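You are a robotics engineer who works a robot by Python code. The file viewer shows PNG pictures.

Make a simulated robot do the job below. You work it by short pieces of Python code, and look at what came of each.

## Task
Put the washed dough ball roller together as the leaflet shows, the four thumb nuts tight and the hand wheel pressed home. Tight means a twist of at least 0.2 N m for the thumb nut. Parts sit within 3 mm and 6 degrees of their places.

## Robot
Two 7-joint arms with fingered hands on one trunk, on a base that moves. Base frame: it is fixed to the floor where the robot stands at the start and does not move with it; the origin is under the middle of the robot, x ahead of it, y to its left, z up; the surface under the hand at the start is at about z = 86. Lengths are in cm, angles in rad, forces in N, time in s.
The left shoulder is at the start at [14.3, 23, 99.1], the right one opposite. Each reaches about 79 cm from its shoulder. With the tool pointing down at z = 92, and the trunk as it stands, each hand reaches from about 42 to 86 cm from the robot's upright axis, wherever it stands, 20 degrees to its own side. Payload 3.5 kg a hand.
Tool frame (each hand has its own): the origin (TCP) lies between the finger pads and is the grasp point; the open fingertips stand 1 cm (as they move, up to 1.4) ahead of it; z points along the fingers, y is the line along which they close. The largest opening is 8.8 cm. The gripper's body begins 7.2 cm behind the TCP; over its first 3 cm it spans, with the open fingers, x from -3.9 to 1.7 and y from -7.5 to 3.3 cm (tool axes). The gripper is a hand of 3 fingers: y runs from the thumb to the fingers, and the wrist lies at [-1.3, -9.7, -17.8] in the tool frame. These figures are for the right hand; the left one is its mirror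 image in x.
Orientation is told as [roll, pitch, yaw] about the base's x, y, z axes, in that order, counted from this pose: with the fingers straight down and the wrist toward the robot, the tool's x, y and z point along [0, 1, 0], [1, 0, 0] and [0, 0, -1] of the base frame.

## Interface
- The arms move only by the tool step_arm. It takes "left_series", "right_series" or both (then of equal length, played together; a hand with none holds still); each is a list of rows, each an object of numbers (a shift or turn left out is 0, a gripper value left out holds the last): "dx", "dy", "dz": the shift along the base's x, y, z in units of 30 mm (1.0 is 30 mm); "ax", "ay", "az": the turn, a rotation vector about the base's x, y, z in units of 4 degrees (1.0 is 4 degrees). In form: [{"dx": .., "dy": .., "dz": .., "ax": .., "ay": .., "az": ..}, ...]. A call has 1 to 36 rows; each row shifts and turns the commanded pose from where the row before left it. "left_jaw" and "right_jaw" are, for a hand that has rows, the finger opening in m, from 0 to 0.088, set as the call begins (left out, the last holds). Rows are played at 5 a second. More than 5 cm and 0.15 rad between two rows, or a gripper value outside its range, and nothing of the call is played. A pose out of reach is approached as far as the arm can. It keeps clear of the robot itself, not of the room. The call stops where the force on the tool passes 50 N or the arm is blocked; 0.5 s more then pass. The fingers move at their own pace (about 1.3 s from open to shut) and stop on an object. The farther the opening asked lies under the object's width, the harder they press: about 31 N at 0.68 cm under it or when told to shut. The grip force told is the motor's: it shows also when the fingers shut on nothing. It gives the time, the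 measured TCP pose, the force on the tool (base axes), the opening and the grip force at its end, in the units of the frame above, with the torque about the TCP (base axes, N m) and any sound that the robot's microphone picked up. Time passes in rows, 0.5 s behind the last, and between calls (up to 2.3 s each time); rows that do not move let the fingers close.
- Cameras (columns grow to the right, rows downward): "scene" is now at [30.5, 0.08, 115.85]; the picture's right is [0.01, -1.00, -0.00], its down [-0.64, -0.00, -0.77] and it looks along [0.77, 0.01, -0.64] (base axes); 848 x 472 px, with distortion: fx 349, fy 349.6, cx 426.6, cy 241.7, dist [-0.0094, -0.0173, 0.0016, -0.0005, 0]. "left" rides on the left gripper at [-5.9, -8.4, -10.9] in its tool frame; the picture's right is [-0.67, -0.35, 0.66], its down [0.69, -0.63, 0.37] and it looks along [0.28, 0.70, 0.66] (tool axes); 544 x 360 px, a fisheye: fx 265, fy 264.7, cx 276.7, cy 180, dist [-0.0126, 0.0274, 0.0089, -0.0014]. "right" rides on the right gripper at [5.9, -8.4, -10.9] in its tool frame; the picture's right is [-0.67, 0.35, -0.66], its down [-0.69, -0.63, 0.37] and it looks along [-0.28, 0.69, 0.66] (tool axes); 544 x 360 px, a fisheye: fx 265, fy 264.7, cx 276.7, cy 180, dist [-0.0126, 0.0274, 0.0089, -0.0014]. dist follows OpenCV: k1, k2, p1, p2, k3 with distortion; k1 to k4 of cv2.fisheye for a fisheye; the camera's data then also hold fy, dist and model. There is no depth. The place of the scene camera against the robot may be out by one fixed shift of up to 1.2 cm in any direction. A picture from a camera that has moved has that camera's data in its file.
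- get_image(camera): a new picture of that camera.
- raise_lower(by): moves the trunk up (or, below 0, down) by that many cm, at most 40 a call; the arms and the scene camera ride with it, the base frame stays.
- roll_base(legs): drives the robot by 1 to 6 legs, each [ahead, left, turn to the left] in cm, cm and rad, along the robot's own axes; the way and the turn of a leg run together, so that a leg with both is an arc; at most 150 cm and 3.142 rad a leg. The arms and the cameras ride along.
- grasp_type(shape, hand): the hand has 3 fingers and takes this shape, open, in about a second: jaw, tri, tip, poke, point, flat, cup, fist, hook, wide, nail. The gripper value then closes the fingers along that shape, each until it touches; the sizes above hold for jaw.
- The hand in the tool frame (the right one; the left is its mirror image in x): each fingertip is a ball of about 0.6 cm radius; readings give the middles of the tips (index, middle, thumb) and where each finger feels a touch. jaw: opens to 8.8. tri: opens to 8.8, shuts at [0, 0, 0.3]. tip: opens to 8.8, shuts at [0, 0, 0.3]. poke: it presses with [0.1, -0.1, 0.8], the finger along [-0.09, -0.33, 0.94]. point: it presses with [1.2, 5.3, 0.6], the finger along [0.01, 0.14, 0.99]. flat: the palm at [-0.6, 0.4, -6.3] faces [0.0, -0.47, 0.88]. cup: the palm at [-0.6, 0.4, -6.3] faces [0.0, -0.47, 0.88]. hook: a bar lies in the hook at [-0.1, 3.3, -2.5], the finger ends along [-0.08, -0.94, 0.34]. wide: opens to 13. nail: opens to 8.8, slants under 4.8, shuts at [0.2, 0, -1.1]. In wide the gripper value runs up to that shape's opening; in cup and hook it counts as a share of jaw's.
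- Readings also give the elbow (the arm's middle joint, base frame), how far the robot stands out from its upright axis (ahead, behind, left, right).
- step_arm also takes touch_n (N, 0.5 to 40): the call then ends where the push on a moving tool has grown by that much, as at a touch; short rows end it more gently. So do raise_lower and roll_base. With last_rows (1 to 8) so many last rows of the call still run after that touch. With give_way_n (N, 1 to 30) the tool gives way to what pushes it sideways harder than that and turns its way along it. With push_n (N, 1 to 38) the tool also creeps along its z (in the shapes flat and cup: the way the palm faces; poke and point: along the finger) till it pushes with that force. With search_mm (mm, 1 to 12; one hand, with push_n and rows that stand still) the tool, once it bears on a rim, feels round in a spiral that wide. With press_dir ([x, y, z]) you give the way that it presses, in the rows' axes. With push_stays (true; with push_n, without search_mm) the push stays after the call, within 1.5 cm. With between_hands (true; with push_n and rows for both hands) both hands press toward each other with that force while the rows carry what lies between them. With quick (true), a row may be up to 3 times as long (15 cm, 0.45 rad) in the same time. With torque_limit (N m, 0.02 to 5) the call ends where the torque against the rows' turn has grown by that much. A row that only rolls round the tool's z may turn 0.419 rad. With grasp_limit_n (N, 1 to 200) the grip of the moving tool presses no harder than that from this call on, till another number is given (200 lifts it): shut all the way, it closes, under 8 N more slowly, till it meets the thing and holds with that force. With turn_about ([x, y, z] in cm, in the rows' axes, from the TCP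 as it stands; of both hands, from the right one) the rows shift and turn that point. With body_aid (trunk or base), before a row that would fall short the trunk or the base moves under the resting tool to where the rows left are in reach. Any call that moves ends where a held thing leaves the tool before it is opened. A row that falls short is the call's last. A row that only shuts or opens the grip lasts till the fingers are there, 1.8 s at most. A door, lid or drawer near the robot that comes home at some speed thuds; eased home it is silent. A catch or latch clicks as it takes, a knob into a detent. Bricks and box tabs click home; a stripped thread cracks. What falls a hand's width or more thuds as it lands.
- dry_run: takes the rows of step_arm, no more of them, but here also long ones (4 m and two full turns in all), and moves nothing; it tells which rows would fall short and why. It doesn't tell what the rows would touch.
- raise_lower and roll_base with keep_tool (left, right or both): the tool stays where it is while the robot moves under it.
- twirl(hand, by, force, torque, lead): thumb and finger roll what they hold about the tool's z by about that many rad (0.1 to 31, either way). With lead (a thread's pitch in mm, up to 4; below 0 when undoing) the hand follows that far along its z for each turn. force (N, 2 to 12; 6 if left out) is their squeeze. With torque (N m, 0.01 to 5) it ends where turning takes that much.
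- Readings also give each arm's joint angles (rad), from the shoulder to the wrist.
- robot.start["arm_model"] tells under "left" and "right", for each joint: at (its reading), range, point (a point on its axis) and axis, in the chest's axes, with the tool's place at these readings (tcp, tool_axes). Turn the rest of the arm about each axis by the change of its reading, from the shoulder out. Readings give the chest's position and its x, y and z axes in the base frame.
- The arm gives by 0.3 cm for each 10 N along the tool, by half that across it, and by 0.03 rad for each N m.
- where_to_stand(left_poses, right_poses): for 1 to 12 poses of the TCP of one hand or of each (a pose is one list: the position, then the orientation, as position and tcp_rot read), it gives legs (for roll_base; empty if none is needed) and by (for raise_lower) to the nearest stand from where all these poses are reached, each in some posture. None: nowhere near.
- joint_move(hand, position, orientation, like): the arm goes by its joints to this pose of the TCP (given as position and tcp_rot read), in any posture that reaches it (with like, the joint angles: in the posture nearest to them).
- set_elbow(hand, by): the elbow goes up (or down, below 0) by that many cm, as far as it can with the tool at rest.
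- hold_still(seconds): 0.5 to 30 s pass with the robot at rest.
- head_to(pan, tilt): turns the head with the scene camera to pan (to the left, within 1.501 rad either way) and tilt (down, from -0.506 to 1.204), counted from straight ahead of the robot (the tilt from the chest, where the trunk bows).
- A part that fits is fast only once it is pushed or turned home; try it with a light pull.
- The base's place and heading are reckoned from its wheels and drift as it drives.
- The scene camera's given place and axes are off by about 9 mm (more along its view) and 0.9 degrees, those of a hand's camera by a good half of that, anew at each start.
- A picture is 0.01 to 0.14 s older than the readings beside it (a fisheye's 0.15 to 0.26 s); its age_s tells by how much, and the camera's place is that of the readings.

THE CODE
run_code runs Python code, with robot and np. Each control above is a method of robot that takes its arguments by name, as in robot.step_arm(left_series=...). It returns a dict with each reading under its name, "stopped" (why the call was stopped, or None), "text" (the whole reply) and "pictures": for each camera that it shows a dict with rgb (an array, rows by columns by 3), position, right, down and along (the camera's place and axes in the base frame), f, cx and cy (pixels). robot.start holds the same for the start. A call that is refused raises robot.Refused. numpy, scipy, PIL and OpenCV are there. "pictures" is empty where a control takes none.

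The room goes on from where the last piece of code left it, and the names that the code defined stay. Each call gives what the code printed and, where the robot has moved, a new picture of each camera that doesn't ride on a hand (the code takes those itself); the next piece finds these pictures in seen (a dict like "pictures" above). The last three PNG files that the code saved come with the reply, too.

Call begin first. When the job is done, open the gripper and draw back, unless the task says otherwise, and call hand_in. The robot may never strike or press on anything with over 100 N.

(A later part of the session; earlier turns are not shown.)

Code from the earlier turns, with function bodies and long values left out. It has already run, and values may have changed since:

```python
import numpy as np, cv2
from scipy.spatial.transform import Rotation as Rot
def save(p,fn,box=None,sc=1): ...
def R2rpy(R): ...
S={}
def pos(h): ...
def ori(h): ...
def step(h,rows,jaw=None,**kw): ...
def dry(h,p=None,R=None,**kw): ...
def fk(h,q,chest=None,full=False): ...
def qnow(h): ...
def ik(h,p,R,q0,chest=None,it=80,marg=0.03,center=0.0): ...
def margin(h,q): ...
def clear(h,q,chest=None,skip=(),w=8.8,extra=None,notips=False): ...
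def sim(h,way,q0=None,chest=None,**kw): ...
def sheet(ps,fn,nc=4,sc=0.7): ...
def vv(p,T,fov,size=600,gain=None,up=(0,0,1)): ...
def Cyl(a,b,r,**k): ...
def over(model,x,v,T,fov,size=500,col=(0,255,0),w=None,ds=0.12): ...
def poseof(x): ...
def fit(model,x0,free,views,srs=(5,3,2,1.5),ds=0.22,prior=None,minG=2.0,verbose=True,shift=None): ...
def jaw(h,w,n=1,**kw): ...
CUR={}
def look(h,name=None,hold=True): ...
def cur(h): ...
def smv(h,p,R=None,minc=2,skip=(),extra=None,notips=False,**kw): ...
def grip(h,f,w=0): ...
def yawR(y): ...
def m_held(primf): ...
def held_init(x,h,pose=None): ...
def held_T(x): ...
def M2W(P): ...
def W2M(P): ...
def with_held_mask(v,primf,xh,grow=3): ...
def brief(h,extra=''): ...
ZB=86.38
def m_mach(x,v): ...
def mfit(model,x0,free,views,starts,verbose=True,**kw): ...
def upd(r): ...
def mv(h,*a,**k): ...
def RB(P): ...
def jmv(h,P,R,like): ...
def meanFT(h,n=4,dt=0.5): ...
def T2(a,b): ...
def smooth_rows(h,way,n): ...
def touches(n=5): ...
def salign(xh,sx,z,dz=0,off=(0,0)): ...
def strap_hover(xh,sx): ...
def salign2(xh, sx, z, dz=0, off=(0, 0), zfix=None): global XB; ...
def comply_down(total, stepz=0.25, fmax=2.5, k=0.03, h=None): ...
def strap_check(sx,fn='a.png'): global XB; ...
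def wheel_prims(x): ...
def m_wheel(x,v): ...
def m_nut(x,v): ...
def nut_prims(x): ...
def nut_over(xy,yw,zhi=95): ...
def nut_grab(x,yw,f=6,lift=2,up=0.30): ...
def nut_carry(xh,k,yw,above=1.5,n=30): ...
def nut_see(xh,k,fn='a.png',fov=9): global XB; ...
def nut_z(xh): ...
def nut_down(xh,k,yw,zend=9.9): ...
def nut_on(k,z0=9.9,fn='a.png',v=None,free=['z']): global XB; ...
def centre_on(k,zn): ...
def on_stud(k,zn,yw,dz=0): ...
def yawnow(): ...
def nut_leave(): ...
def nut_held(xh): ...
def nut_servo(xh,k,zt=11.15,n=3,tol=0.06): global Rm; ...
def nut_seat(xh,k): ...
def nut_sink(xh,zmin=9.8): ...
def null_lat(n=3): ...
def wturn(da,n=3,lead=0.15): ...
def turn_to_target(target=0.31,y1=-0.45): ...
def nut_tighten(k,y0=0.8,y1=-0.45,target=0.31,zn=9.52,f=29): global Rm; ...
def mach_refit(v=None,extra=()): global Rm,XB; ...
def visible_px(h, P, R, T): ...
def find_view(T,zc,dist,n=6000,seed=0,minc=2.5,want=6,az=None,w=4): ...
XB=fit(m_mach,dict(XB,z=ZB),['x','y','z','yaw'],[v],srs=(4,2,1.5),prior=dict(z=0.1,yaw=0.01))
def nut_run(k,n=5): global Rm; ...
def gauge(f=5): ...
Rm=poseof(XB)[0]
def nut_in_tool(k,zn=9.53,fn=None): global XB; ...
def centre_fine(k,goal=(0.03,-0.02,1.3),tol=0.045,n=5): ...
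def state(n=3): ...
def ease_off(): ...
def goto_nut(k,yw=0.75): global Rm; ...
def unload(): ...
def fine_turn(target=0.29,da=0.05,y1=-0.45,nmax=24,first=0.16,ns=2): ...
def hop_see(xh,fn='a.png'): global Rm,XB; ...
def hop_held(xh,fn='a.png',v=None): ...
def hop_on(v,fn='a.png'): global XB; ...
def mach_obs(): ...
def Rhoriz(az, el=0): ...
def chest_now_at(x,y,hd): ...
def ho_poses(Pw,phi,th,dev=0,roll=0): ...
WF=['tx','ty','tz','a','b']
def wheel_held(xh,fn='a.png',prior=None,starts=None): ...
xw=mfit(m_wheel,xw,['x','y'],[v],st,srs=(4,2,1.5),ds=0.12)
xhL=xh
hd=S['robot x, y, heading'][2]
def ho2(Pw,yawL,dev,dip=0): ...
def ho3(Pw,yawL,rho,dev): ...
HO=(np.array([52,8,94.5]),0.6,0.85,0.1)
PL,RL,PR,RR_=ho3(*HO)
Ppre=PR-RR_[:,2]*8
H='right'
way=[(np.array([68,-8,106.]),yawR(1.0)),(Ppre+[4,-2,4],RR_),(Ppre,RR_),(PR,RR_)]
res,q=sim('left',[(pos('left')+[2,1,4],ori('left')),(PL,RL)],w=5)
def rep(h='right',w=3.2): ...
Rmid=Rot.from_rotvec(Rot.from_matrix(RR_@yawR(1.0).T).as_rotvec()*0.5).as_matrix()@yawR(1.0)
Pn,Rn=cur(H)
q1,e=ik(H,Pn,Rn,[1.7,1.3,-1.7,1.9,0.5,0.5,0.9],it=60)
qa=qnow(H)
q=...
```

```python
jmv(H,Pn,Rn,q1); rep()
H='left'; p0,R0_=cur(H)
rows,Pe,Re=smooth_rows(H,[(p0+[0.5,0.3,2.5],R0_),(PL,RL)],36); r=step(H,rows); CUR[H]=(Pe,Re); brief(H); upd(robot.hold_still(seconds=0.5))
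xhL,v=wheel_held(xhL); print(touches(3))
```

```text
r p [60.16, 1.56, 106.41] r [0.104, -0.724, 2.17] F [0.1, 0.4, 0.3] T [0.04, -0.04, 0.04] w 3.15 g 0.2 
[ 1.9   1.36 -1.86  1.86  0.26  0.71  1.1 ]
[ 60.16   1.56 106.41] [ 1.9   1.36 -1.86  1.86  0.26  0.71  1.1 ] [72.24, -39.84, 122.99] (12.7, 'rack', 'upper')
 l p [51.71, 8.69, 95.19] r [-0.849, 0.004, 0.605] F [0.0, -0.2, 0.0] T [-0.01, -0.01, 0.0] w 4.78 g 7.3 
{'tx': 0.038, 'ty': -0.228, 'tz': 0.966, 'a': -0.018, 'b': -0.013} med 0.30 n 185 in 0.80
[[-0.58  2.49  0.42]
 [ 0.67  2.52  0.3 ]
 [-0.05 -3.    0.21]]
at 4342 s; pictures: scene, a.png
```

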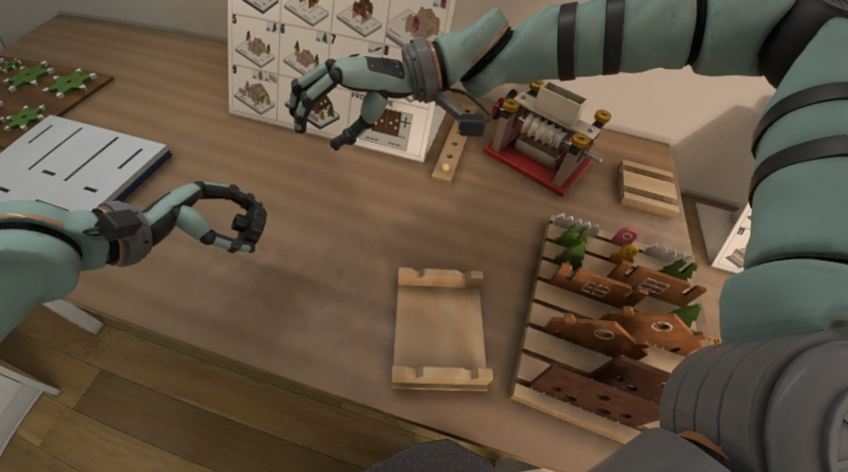

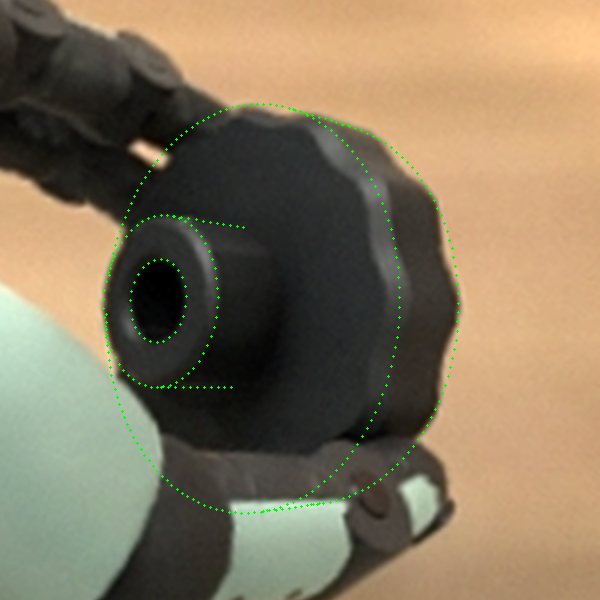

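```python
def wheel_world(xh_,h):
    p,R=pos(h),ori(h); Rh,th=held_T(xh_); return R@Rh,p+R@th
Rw,tw=wheel_world(xhL,'left'); ax=Rw[:,2]; print(ax.round(3),tw.round(2),RR_[:,1].round(3))
zR=RR_[:,2]-ax*(ax@RR_[:,2]); zR/=np.linalg.norm(zR); RR2=np.c_[np.cross(ax,zR),ax,zR]; PR2=tw+ax*0.68-zR*2.0
H='right'; print(dry(H,PR2,RR2)[:200])
smv(H,PR2-zR*8,RR2,sp=1.5,quiet=True,minc=3); rep(); smv(H,PR2-zR*4,RR2,sp=0.8,quiet=True,minc=3,touch_n=2); rep()
xhR=held_init(xw,H,pose=(Rw,tw)); print({k:round(xhR[k],2) for k in WF})
xhR,v=wheel_held(xhR,fn=None,prior=dict(tx=.3,ty=.3,tz=.3,a=.03,b=.03))
sheet([over(m_held(wheel_prims),xhR,v,tw,12,600),vv(look('left'),tw,12,600)],'a.png',2,1)
```

```text
[-0.42  0.63  0.65] [51.91  7.98 94.52] [-0.42  0.62  0.66]
every row is in reach
right fingertips at the last pose, as now bent (base frame): [[51.0, 8.6, 97.7], [52.1, 9.5, 97.6], [53.5, 6.2, 94.7]]
[ 56.34   3.59 102.52] [ 1.78  1.26 -1.78  1.91  0.38  0.52  1.02] [72.72, -36.61, 120.81] (12.5, 'rack', 'upper')
[54.43  5.6  99.36] [ 1.68  1.16 -1.71  1.88  0.43  0.45  0.95] [72.71, -34.25, 118.44] (10.7, 'rollers', 'cam')
{'tx': np.float64(-0.0), 'ty': np.float64(-0.68), 'tz': np.float64(6.0), 'a': 0.0, 'b': 0.0}
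{'tx': 0.117, 'ty': -0.537, 'tz': 6.127, 'a': -0.012, 'b': 0.0} med 0.33 n 164 in 0.72
at 4347 s; pictures: scene, a.png
```

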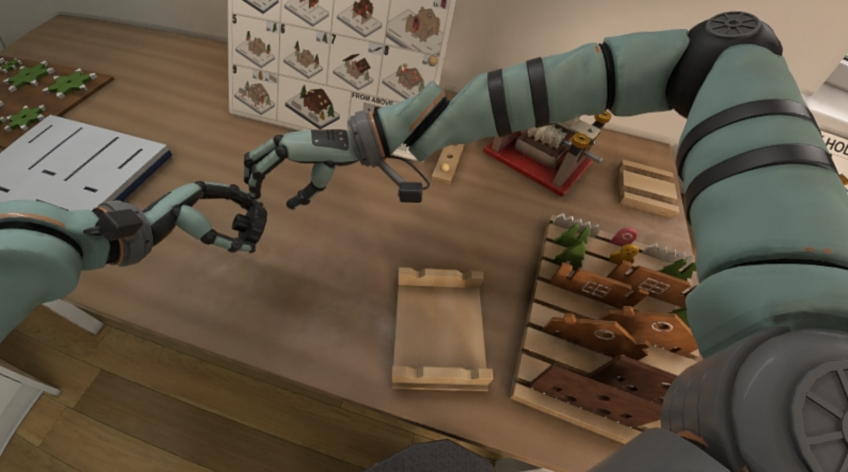

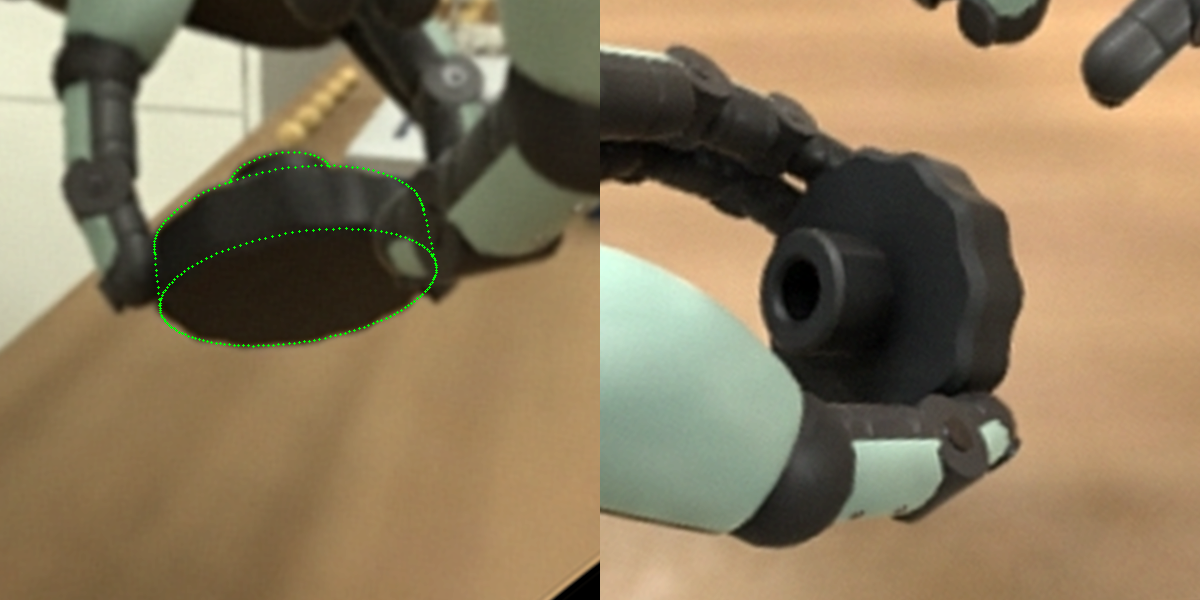

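```python
e=np.array([xhR['tx'],xhR['ty'],xhR['tz']])*0.6+np.array([0,-0.68,6.0])*0.4-np.array([0,-0.72,2.0])
r=mv(H,d=cur(H)[1]@e,sp=0.35,touch_n=2,quiet=True); print(bool(r['stopped']),S.get(H+'_touch'),S[H+'_fingertips'])
xhR.update(tx=0,ty=-0.7,tz=2.0); xhR,v=wheel_held(xhR,fn=None,prior=dict(tx=.3,ty=.3,tz=.3,a=.03,b=.03))
sheet([over(m_held(wheel_prims),xhR,v,tw,11,600),vv(look('left'),tw,11,600)],'a.png',2,1)
```

```text
False None [[0.64, 2.21, 0.32], [-0.69, 2.26, 0.35], [-0.01, -2.31, 0.3]]
{'tx': -0.129, 'ty': -0.465, 'tz': 2.439, 'a': 0.027, 'b': -0.0} med 0.49 n 106 in 0.65
at 4350 s; pictures: scene, a.png
```

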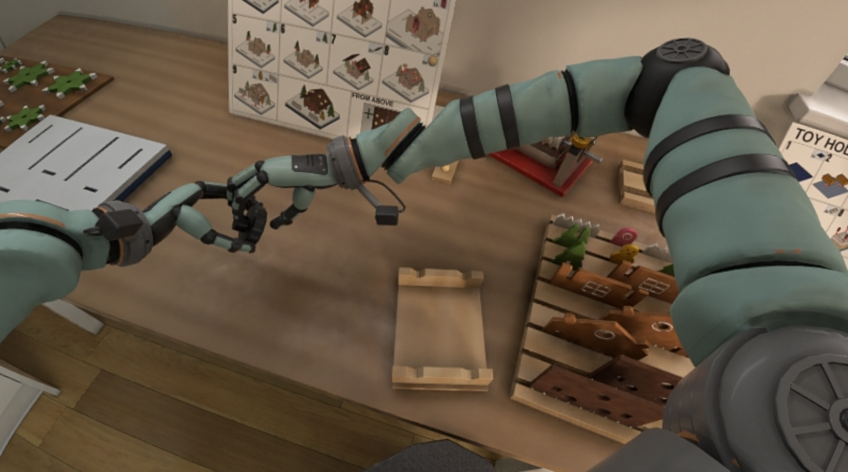

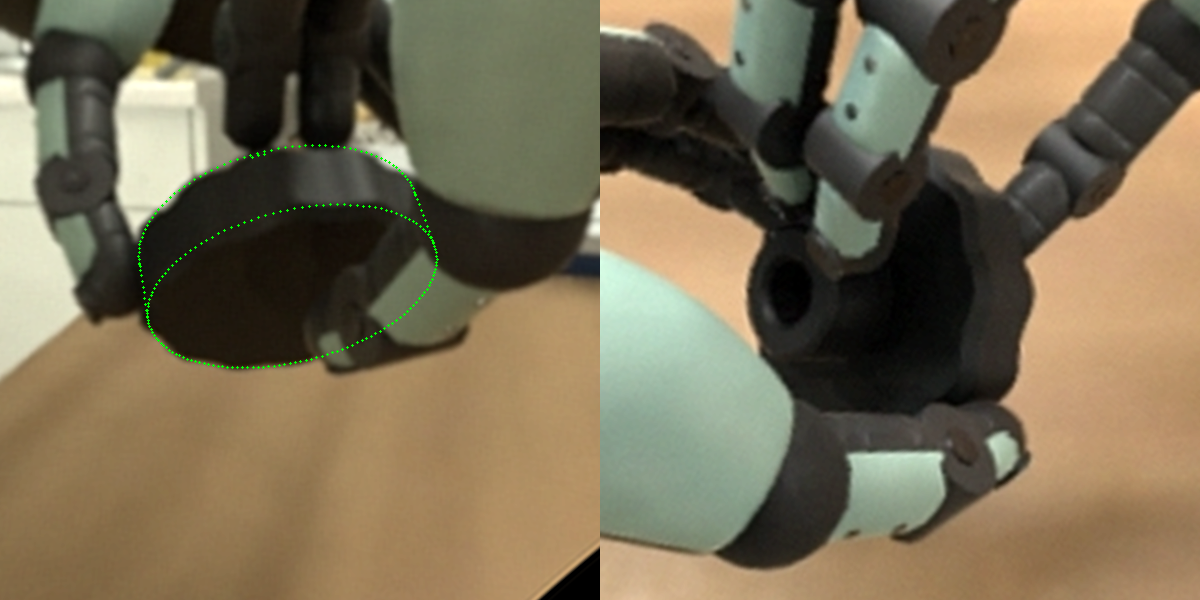

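```python
Rw,tw=wheel_world(xhL,'left'); print('by kinematics',((tw-pos(H))@ori(H)).round(2))
jaw(H,2.3,n=4); print(S.get(H+'_touch'),S[H+'_fingertips'],meanFT(H,2)[0])
CUR.pop(H,None); r=mv(H,d=ori(H)[:,2]*0.6,sp=0.05,touch_n=1.2,quiet=True); F,T=meanFT(H,2); print(bool(r['stopped']),S.get(H+'_touch'),(F@ori(H)).round(2),S['left_mean force'])
Rw,tw=wheel_world(xhL,'left'); print('by kinematics',((tw-pos(H))@ori(H)).round(2))
v=look(H); sheet([vv(v,tw,11,600),vv(look('left'),tw,11,600)],'a.png',2,1)
```

```text
by kinematics [ 0.11 -0.77  1.99]
None [[0.71, 1.7, 0.24], [-0.75, 1.64, 0.25], [0.01, -1.8, 0.29]] [ 0.22 -0.34  0.23]
 r p [52.38, 7.78, 96.33] r [0.109, -0.704, 2.158] F [-0.2, -0.6, 1.1] T [0.04, -0.01, 0.03] w 2.29 g 0.0 STOP: stopped in row 11 (right hand): the force on the tool changed by as much as was asked
True [[0.41, 1.86, 0.97], None, None] [-0.14  0.   -0.66] [-0.58, 0.07, -1.57]
by kinematics [ 0.09 -0.86  1.66]
at 4358 s; pictures: scene, a.png
```

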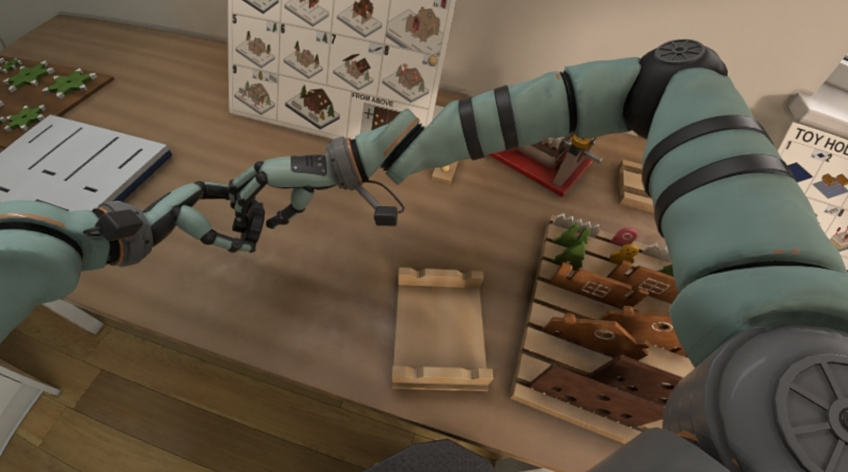

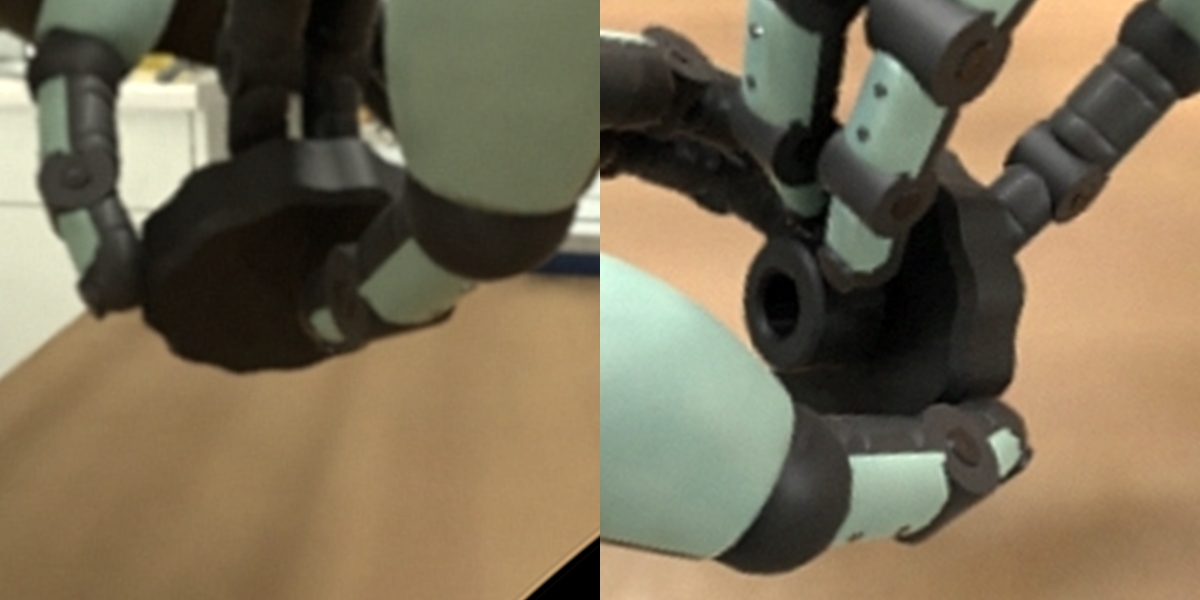

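```python
mv(H,d=-ori(H)[:,2]*0.2+ori(H)[:,1]*(-0.08),sp=0.08,quiet=True)
grip(H,6); grip(H,11); F,T=meanFT(H,2); print(F.round(1),S['left_mean force'],touches(3),S.get('left_touch'))
v=look(H); sheet([vv(v,tw,11,600),vv(look('left'),tw,11,600)],'a.png',2,1)
```

```text
r p [52.57, 7.47, 96.41] r [0.109, -0.704, 2.158] F [0.3, 1.6, 1.5] T [0.01, 0.03, -0.04] w 1.05 g 5.9 
   tips [[0.74, 1.22, 0.32], [-0.69, 1.16, 0.41], [0.01, -1.24, 0.22]]
 r p [52.56, 7.47, 96.41] r [0.108, -0.704, 2.158] F [0.8, 0.8, 0.7] T [0.01, -0.01, 0.04] w 1.08 g 8.0 
   tips [[0.64, 1.17, 0.28], [-0.72, 1.11, 0.46], [0.01, -1.24, 0.22]]
[0.3 0.  1.2] [-0.2, -0.17, -1.41] [[ 0.7   0.84  0.41]
 [-0.66  0.82  0.45]
 [ 0.02 -0.74  0.2 ]] [[-0.62, 2.5, 0.43], [0.7, 2.45, 0.44], [-0.02, -3.07, 0.3]]
at 4365 s; pictures: scene, a.png
```

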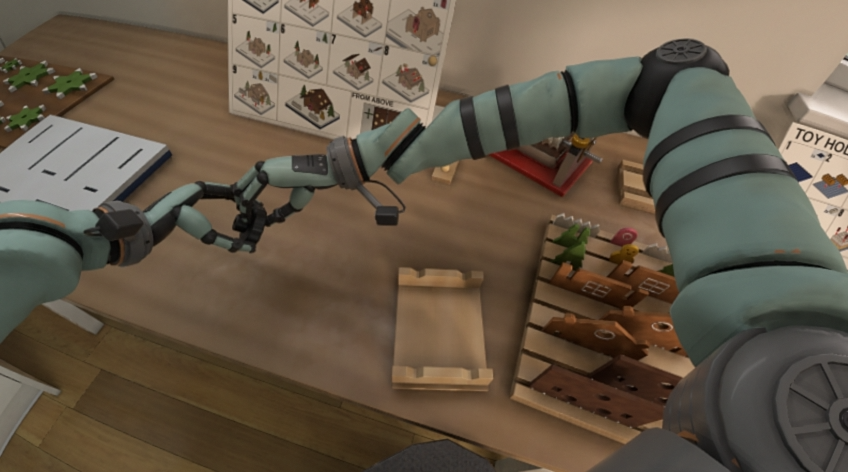

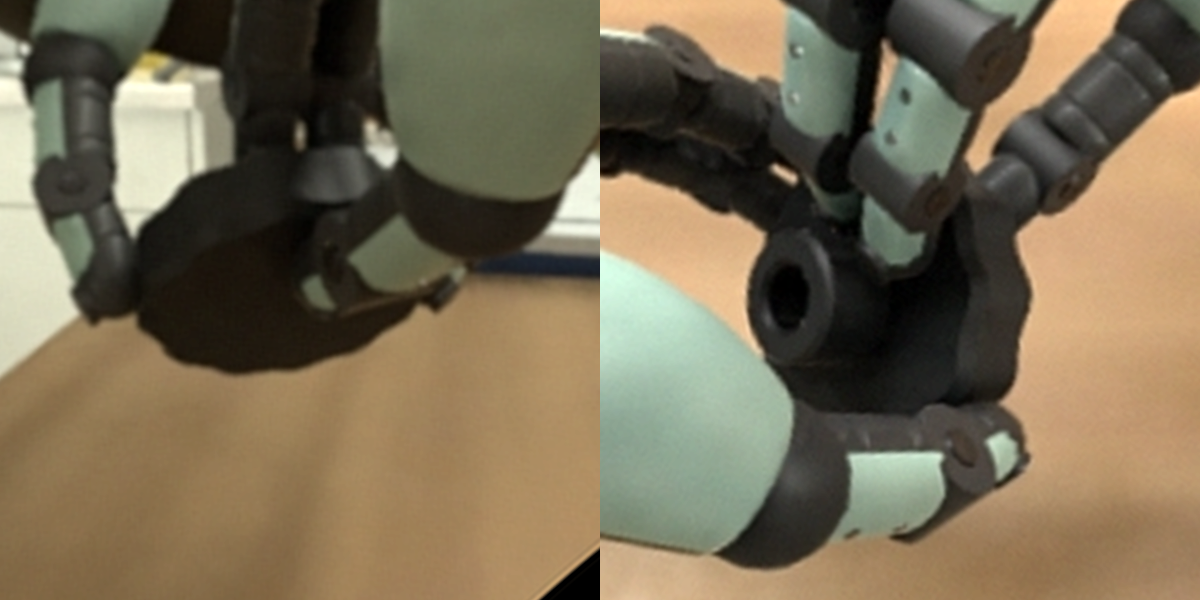

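```python
print(S[H+'_gripper_force']); upd(robot.hold_still(seconds=1)); print(S[H+'_gripper_force'])
jaw('left',7.4,n=5); CUR.pop('left',None); print(S['right_gripper_width'],S.get('right_touch'),S.get('left_touch'))
mv('left',d=-ori('left')[:,2]*4.5,sp=0.5,touch_n=2.5,quiet=True); F,T=meanFT('right',3); print(F.round(2),touches(3))
vL=look('left'); vR=look('right')
xw.update(T=1.5,Hh=2.75)
xhR=dict(xhR,T=1.5,Hh=2.72,tx=0,ty=-0.74,tz=2.0,a=0,b=0,c=0)
xhR['R0']=np.array([[1,0,0],[0,0,1],[0,-1,0.]])    # wheel z -> tool y
def m_wR(x,v):
    R=Rot.from_rotvec([x['a'],x['b'],x['c']]).as_matrix()@x['R0']
    return wheel_prims(x),vR['Rt']@R,vR['tcp']+vR['Rt']@np.array([x['tx'],x['ty'],x['tz']])
xhR=mfit(m_wR,xhR,['tx','ty','tz','a','c','Hh'],[vR,vL],[dict(),dict(a=.08),dict(a=-.08),dict(tz=.15),dict(tz=-.15)],srs=(4,2,1.5),ds=0.12,prior=dict(ty=0.1,Hh=0.1))
Rw,tw=wheel_world(xhR,'right'); sheet([over(m_wR,xhR,q,tw,10,600) for q in (vR,vL)],'a.png',2,1)
```

```text
7.6
7.9
1.05 [[0.65, 0.73, 0.31], [-0.73, 0.74, 0.47], [0.02, -0.82, 0.32]] None
[-0.1  -0.08 -0.  ] [[ 0.72  0.72  0.33]
 [-0.71  0.7   0.4 ]
 [-0.03 -0.81  0.27]]
{'tx': 0.101, 'ty': -0.789, 'tz': 1.824, 'a': 0.06, 'c': 0.026, 'Hh': 2.588} med 0.39 n 324 in 0.69
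at 4375 s; pictures: scene, a.png
```

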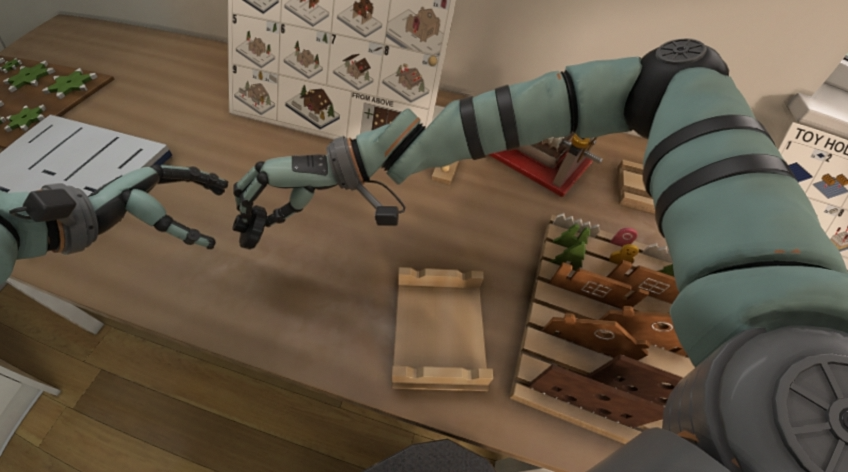

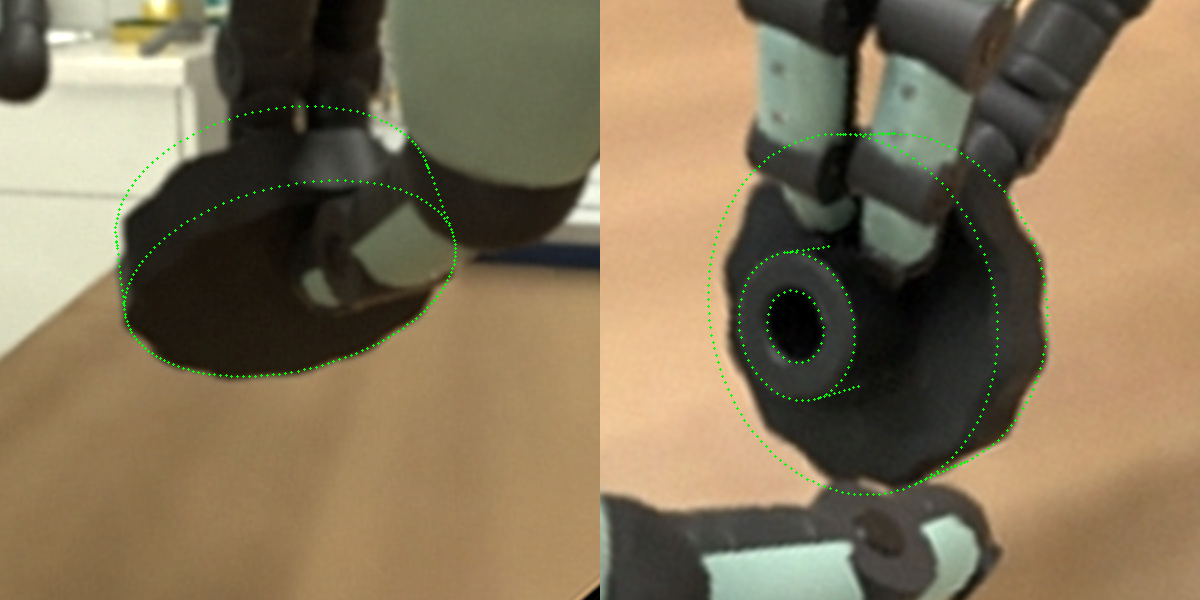

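```python
def wheel_prims(x): return [Cyl([0,0,x.get('z0',0)],[0,0,x['T']],x['R']),Cyl([0,0,x['T']-0.01],[0,0,x['Hh']],x['rh'],nocap=(0,)),Cyl([0,0,x['Hh']-0.2],[0,0,x['Hh']+.001],x['rb'],neg=True,nocap=(0,))]
xhR.update(T=1.15,z0=0.05,Hh=2.62,a=0,c=0,tz=2.0,tx=0)
xhR=mfit(m_wR,xhR,['tx','ty','tz','a','c','T','R'],[vR,vL],[dict(),dict(a=.08),dict(a=-.08),dict(tz=.15),dict(tz=-.15),dict(c=.05),dict(c=-.05)],srs=(4,2,1.5),ds=0.12,prior=dict(ty=0.1,T=0.1,R=0.03)); print(xhR['_sd'])
Rw,tw=wheel_world(xhR,'right'); sheet([over(m_wR,xhR,q,tw,10,600) for q in (vR,vL)],'a.png',2,1)
```

```text
{'tx': 0.108, 'ty': -0.83, 'tz': 1.831, 'a': 0.057, 'c': 0.027, 'T': 1.108, 'R': 2.795} med 0.40 n 374 in 0.71
{'tx': 0.042, 'ty': 0.041, 'tz': 0.048, 'a': 0.005, 'c': 0.006, 'T': 0.025, 'R': 0.014}
at 4375 s; pictures: a.png
```

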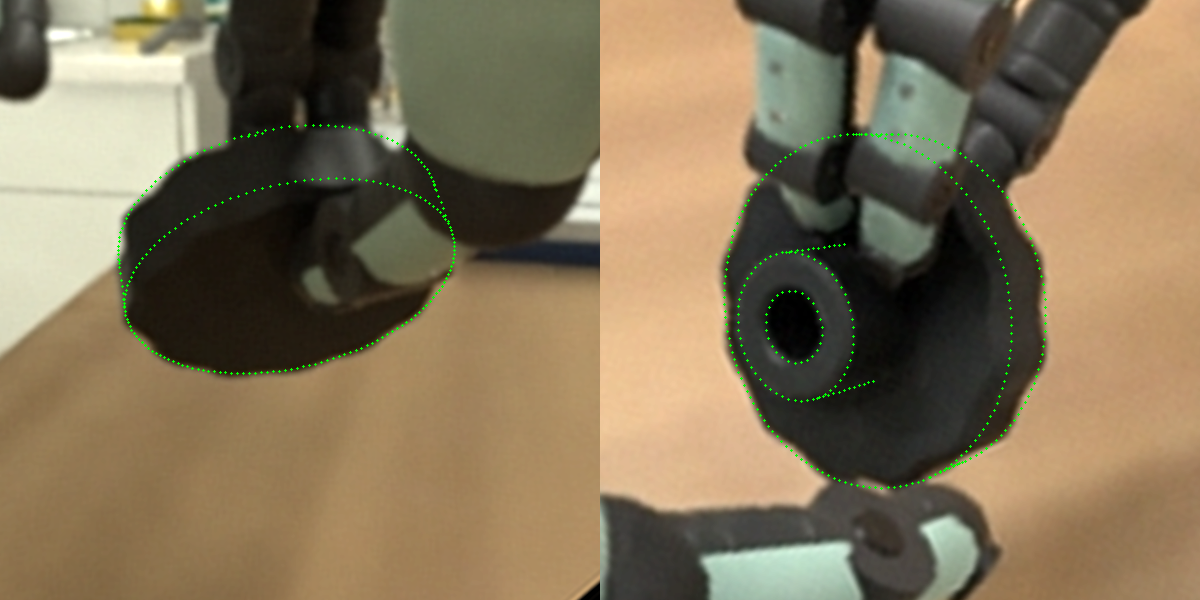

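```python
smv('left',pos('left')-ori('left')[:,2]*6+[0,0,3],sp=1.5,quiet=True); smv('left',RB([45,32,108]),yawR(hd-0.2),sp=2.5,quiet=True)
def wheel_tool(xh_,Xm,lean=0,dY=0,dZ=0):
    # tool pose that puts the bore's mouth at machine (Xm,-AY,ZAX) with the axis along -X
    Rh,th=held_T(xh_); axh=Rh[:,2]; mouth=th+axh*xh_['Hh']
    Rb=poseof(XB)[0]; y=-Rb[:,0]; z=Rot.from_rotvec(Rb[:,0]*lean).as_matrix()@np.array([0,0,-1.]); R=np.c_[np.cross(y,z),y,z]
    rv=np.cross(axh,[0,1,0]); R=R@Rot.from_rotvec(rv/max(1e-9,np.linalg.norm(rv))*np.arcsin(np.linalg.norm(rv))).as_matrix()
    return M2W([Xm,-2.02+dY,7.02+dZ])-R@mouth,R
exW=[[0,0,1.9,2.9]]
for lean in (-0.3,0,0.3,0.6):
    P,R=wheel_tool(xhR,12.5,lean); P2,_=wheel_tool(xhR,9.0,lean)
    way=[(np.array([62,0,103.]),cur('right')[1]),(np.array([78,-22,105.]),R),(P+[0,0,8],R),(P,R),(P2,R)]
    res,q=sim('right',way,w=1.5); print(lean,P.round(1),R2rpy(R).round(2),[(r[0],float(r[1]),float(r[2])) for r in res],q.round(2))
```

```text
-0.3 [ 89.5 -36.   95.2] [ 0.3  -0.06  1.29] [((9.0, 'rollers', 'cam'), 0.0, 0.67), ((11.0, 'rack', 'tip'), 0.0, 0.12), ((5.8, 'strapR', 'tip'), 0.0, 0.08), ((1.1, 'rollR', 'finger'), 0.0, 0.03), ((-1.0, 'rollR', 'tip'), 0.0, 0.03)] [ 2.08  1.8  -2.54  1.24 -0.46  1.2   1.58]
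0 [ 88.9 -35.9  95.3] [-0.   -0.06  1.31] [((9.0, 'rollers', 'cam'), 0.0, 0.67), ((11.0, 'rack', 'tip'), 0.0, 0.03), ((5.8, 'strapR', 'tip'), 0.0, 0.23), ((1.2, 'rollR', 'tip'), 0.0, 0.03), ((-0.9, 'rollR', 'tip'), 0.0, 0.03)] [ 2.4   2.06 -2.54  1.55 -1.06  0.91  1.98]
0.3 [ 88.4 -35.7  95.3] [-0.3  -0.05  1.33] [((9.0, 'rollers', 'cam'), 0.0, 0.67), ((11.0, 'rack', 'tip'), 0.0, 0.03), ((5.8, 'strapR', 'tip'), 0.0, 0.16), ((1.2, 'rollR', 'finger'), 0.0, 0.08), ((-1.0, 'rollR', 'tip'), 0.0, 0.03)] [ 2.61  2.31 -2.54  1.82 -1.79  0.91  2.33]
0.6 [ 87.9 -35.6  95.1] [-0.6  -0.03  1.34] [((9.0, 'rollers', 'cam'), 0.0, 0.67), ((11.1, 'rack', 'tip'), 0.6, 0.03), ((5.7, 'strapR', 'tip'), 0.0, 0.03), ((0.8, 'rollR', 'finger'), 0.0, 0.03), ((-1.2, 'rollR', 'tip'), 0.0, 0.03)] [ 2.59  2.42 -2.54  2.04 -2.32  0.85  2.58]
at 4380 s; pictures: scene
```

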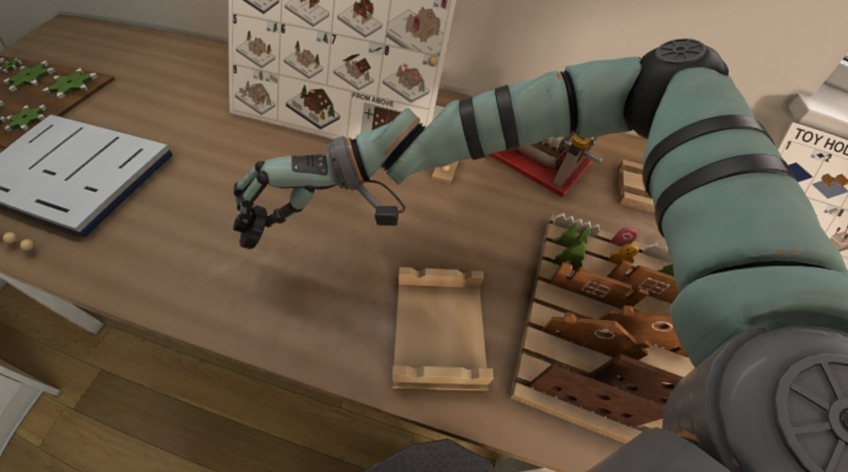

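```python
H='right'
smv(H,[56,4,100.5],sp=0.8,quiet=True); print(S[H+'_gripper_width'],S.get(H+'_touch'))
Pt=np.array([66,-4,101.]); Rt_=yawR(1.25)
q1,e=ik(H,Pt,Rt_,[1.7,1.4,-1.4,2.1,1.7,-1.1,1.0],it=60); print(qnow(H),q1.round(2),e)
qa=qnow(H)
for t in np.linspace(0,1,9):
    q=qa*(1-t)+q1*t; p,R,pts,ax=fk(H,q,None,True); print(round(t,2),p.round(0),R2rpy(R).round(2),pts[3].round(0),clear(H,q,w=1.5,extra=exW))
for lean in (-0.3,-0.15,0,0.2):
    P,R=wheel_tool(xhR,12.5,lean); P2,_=wheel_tool(xhR,9.0,lean)
    way=[(np.array([78,-22,105.]),R),(P+[0,0,8],R),(P,R),(P2,R)]
    res,q=sim('right',way,q0=q1,w=1.5,notips=True); print(lean,[(r[0],float(r[1]),float(r[2])) for r in res],q.round(2))
```

```text
1.09 [[0.77, 0.67, 0.31], [-0.71, 0.76, 0.24], [-0.04, -0.78, 0.31]]
[ 1.71  1.23 -1.74  1.89  0.38  0.5   0.98] [ 1.74  1.4  -1.41  2.14  1.63 -1.16  1.21] 0.0017969695526458196
0.0 [ 56.   4. 101.] [ 0.1  -0.7   2.16] [ 73. -36. 119.] (10.5, 'table', 'held')
0.12 [ 58.   5. 102.] [ 0.11 -0.67  1.99] [ 73. -37. 119.] (11.4, 'table', 'held')
0.25 [ 60.   6. 102.] [ 0.13 -0.62  1.83] [ 73. -37. 120.] (11.8, 'table', 'held')
0.38 [ 62.   6. 102.] [ 0.14 -0.55  1.68] [ 73. -38. 120.] (12.0, 'table', 'held')
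0.5 [ 63.   5. 102.] [ 0.14 -0.46  1.55] [ 73. -39. 120.] (11.8, 'table', 'held')
0.62 [ 64.   4. 102.] [ 0.13 -0.36  1.44] [ 73. -39. 121.] (11.4, 'table', 'held')
0.75 [ 65.   2. 101.] [ 0.1  -0.25  1.36] [ 73. -40. 121.] (11.0, 'table', 'held')
0.88 [ 66.  -1. 101.] [ 0.06 -0.12  1.3 ] [ 73. -40. 121.] (10.6, 'table', 'held')
1.0 [ 66.  -4. 101.] [-0.   -0.    1.25] [ 72. -41. 122.] (10.4, 'table', 'held')
-0.3 [((12.2, 'rack', 'upper'), 0.0, 0.2), ((7.4, 'hopper', 'hand'), 0.7, 0.03), ((3.1, 'rollR', 'hand'), 2.5, 0.03), ((1.4, 'strapR', 'hand'), 3.6, 0.03)] [ 2.36  2.03 -2.54  1.46  2.83 -1.1  -0.61]
-0.15 [((12.3, 'rack', 'upper'), 0.0, 0.34), ((7.9, 'hopper', 'hand'), 0.0, 0.03), ((2.2, 'strapR', 'hand'), 0.0, 0.03), ((0.7, 'strapR', 'hand'), 0.9, 0.03)] [ 2.31  1.98 -2.54  1.45  2.83 -1.   -0.74]
0 [((12.3, 'rack', 'upper'), 0.0, 0.32), ((8.2, 'hopper', 'hand'), 0.0, 0.14), ((2.2, 'strapR', 'hand'), 0.0, 0.08), ((0.6, 'strapR', 'hand'), 0.0, 0.1)] [ 1.62  2.   -1.87  1.58  2.74 -0.83 -0.8 ]
0.2 [((12.4, 'rack', 'upper'), 0.0, 0.28), ((8.5, 'hopper', 'hand'), 0.0, 0.34), ((2.2, 'strapR', 'hand'), 0.0, 0.35), ((0.5, 'strapR', 'hand'), 0.0, 0.44)] [ 1.68  2.08 -1.89  1.77  2.34 -0.63 -0.67]
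at 4382 s; pictures: scene
```

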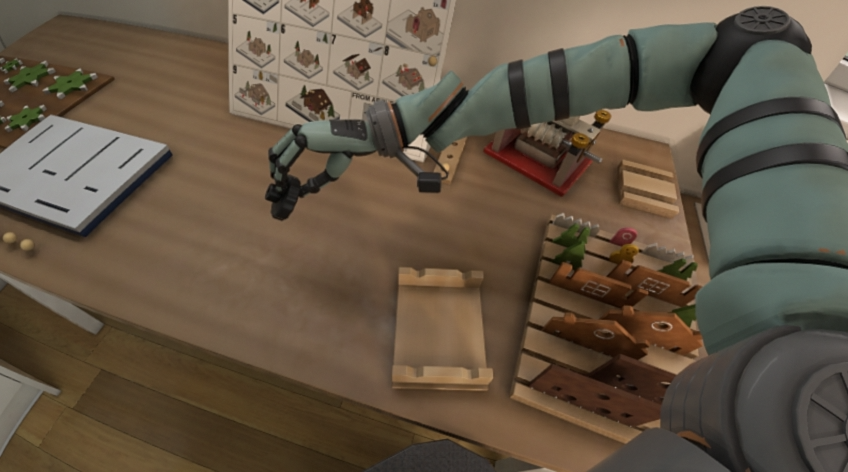

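```python
jmv(H,Pt,Rt_,q1); upd(robot.hold_still(seconds=0.5)); print(touches(3))
WF2=['tx','ty','tz','a','c']
def wheel_heldR(xh,fn='a.png',v=None,pr=None):
    v=v or look(H); xh=mfit(m_held(wheel_prims),xh,WF2,[v],[dict(),dict(a=.05),dict(a=-.05),dict(tz=.15),dict(tx=.15),dict(tx=-.15)],srs=(4,2,1.5),ds=0.1,prior=pr or dict(ty=0.03,tz=0.2,tx=0.2,a=.06,c=.03))
    if fn: save(over(m_held(wheel_prims),xh,v,v['tcp']+v['Rt']@[0,0,1.8],9,600),fn)
    return xh,v
x0=dict(xhR); wheel_heldR(x0,v=vR,fn=None)
xhR2,v=wheel_heldR(xhR)
```

```text
r p [66.04, -3.91, 101.02] r [-0.005, 0.002, 1.248] F [-0.4, 0.3, 0.0] T [0.02, 0.01, 0.01] w 0.98 g 7.7 
[ 1.74  1.41 -1.39  2.16  1.64 -1.19  1.23]
[[ 0.8   0.68  0.27]
 [-0.8   0.69  0.42]
 [ 0.   -0.83  0.3 ]]
{'tx': 0.123, 'ty': -0.822, 'tz': 1.889, 'a': 0.06, 'c': 0.03} med 0.35 n 137 in 0.74
{'tx': 0.095, 'ty': -0.824, 'tz': 1.914, 'a': 0.057, 'c': 0.03} med 0.30 n 138 in 0.75
at 4387 s; pictures: scene, a.png
```

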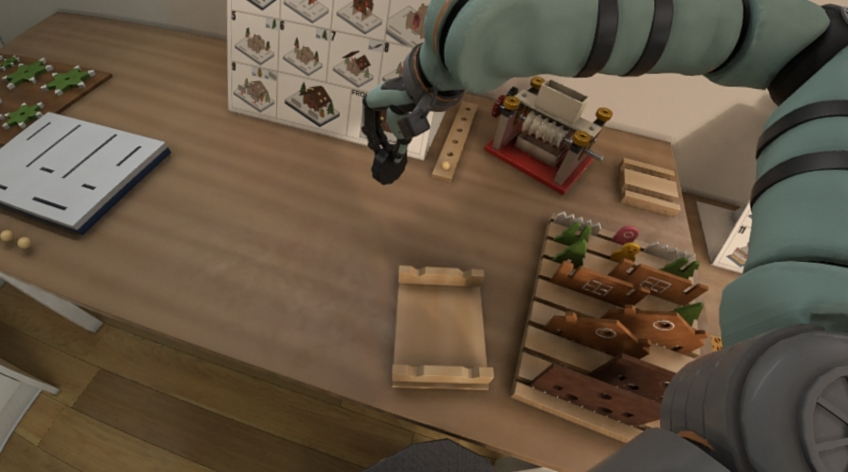

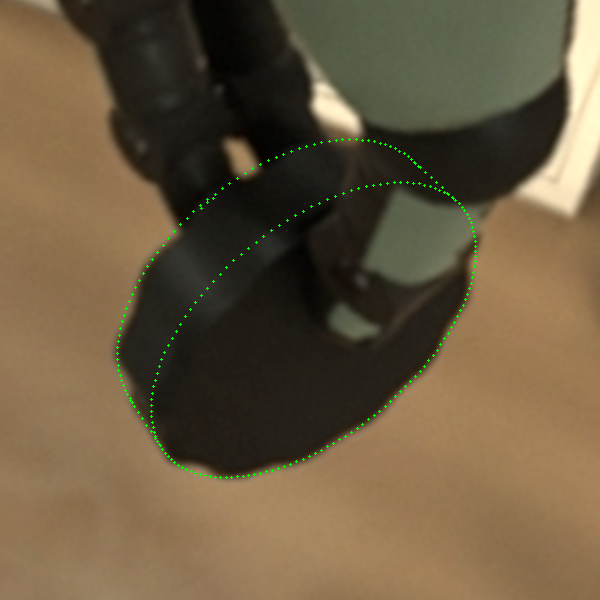

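```python
xhR=dict(xhR2,tz=1.88,tx=0.1); LEAN=0.2
P,R=wheel_tool(xhR,12.8,LEAN)
way=[(np.array([78,-22,104.5]),R),(P+[-1,0.5,7.5],R),(P+[0,0,3],R),(P,R)]
res,q=sim(H,way,w=1.5,extra=exW); print(res)
assert min(r[0][0] for r in res)>0.3 and max(r[1] for r in res)<0.2
rows,Pe,Re=smooth_rows(H,way,36); r=step(H,rows); CUR[H]=(Pe,Re); brief(H); upd(robot.hold_still(seconds=0.5)); print(qnow(H))
def wheel_see(xh,fn='a.png'):
    global XB,Rm
    xh,v=wheel_heldR(xh,None,pr=dict(ty=0.03,tz=0.1,tx=0.1,a=.06,c=.03))
    XB=fit(m_mach,dict(XB,z=ZB),['x','y','z','yaw'],[with_held_mask(v,wheel_prims,xh)],srs=(4,2,1.5),prior=dict(z=0.03,yaw=0.01)); Rm=poseof(XB)[0]
    Rh,th=held_T(xh); axw=v['Rt']@Rh[:,2]; m=W2M(v['tcp']+v['Rt']@th+axw*xh['Hh']); print('mouth',m.round(2),'axis',(axw@Rm).round(3))
    if fn:
        w=over(m_mach,XB,v,M2W([10.5,-2,7]),13,800); w=over(m_held(wheel_prims),xh,v,None,13,w=w,col=(0,0,255))
        sh=lambda x,v_:([Cyl([8,-2.02,7.02],[11.15,-2.02,7.02],0.5)],)+poseof(XB); w=over(sh,XB,v,None,13,w=w,col=(255,0,0)); save(w,fn)
    return xh,v,m,axw@Rm
xh_,v,m,axm=wheel_see(xhR); s=look('scene'); save(vv(s,M2W([11.5,-2,7.5]),12,600),'b.png')
```

```text
[((8.3, 'strapR', 'held'), np.float64(0.0), np.float64(0.27)), ((2.2, 'strapR', 'held'), np.float64(0.0), np.float64(0.31)), ((0.7, 'rollR', 'held'), np.float64(0.0), np.float64(0.32)), ((0.5, 'rollR', 'held'), np.float64(0.0), np.float64(0.36))]
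 r p [88.73, -36.14, 95.36] r [-0.197, -0.052, 1.322] F [-0.1, 0.8, -0.8] T [-0.03, 0.01, -0.01] w 0.97 g 7.5 
[ 1.7   2.19 -1.93  1.81  2.41 -0.67 -0.77]
{'tx': 0.074, 'ty': -0.807, 'tz': 1.945, 'a': 0.055, 'c': 0.038} med 0.29 n 136 in 0.78
{'x': 94.912, 'y': -22.567, 'z': 86.414, 'yaw': -1.856} med 0.58 n 1007 in 0.52 
mouth [12.81 -1.89  7.01] axis [-1.    0.01  0.01]
at 4397 s; pictures: scene, a.png, b.png
```

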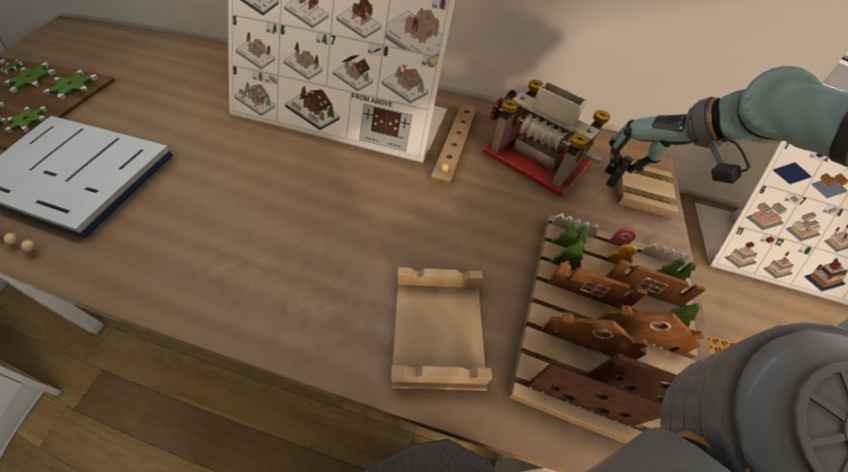

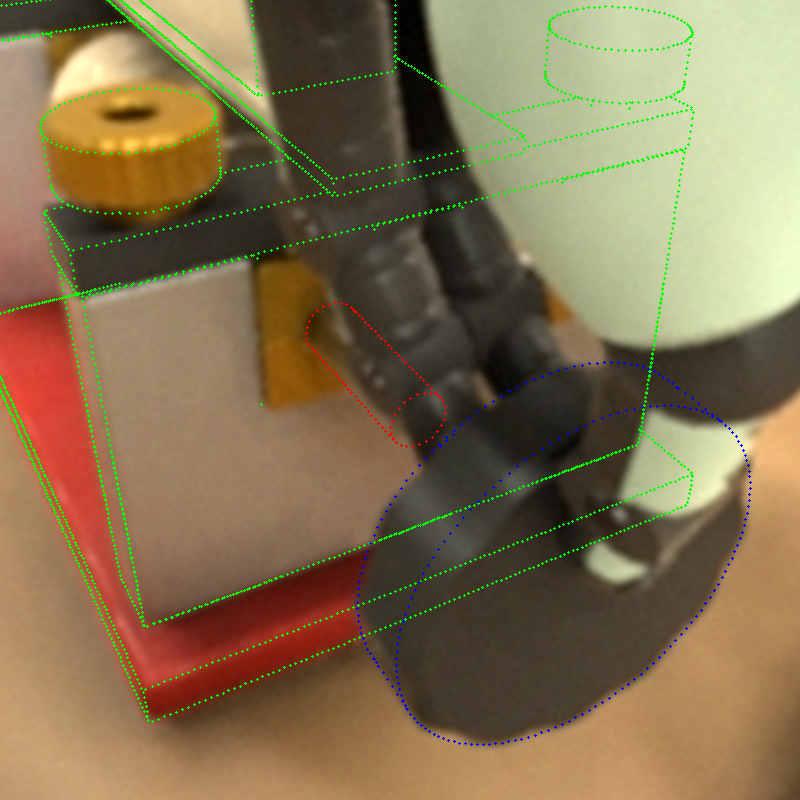

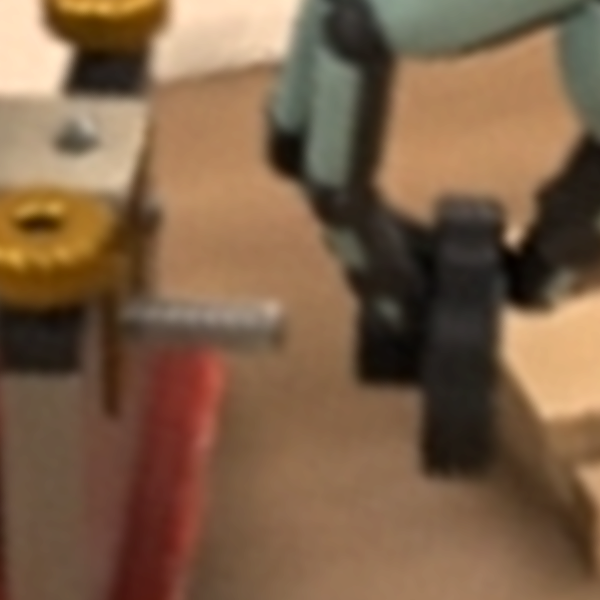

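```python
mv(H,d=Rm@(np.array([11.55,-2.02,7.02])-m),sp=0.2,touch_n=2,quiet=True); upd(robot.hold_still(seconds=0.5))
xh_,v,m,axm=wheel_see(xhR); s=look('scene'); save(vv(s,M2W([11.5,-2,7.5]),9,600),'b.png'); F0,T0=meanFT(H,4); print((F0@Rm).round(2))
```

```text
{'tx': 0.064, 'ty': -0.805, 'tz': 1.951, 'a': 0.055, 'c': 0.034} med 0.35 n 140 in 0.75
{'x': 94.793, 'y': -22.558, 'z': 86.42, 'yaw': -1.857} med 0.49 n 887 in 0.58 
mouth [11.58 -2.17  6.98] axis [-1. -0.  0.]
[-0.04 -0.02 -0.58]
at 4403 s; pictures: scene, a.png, b.png
```

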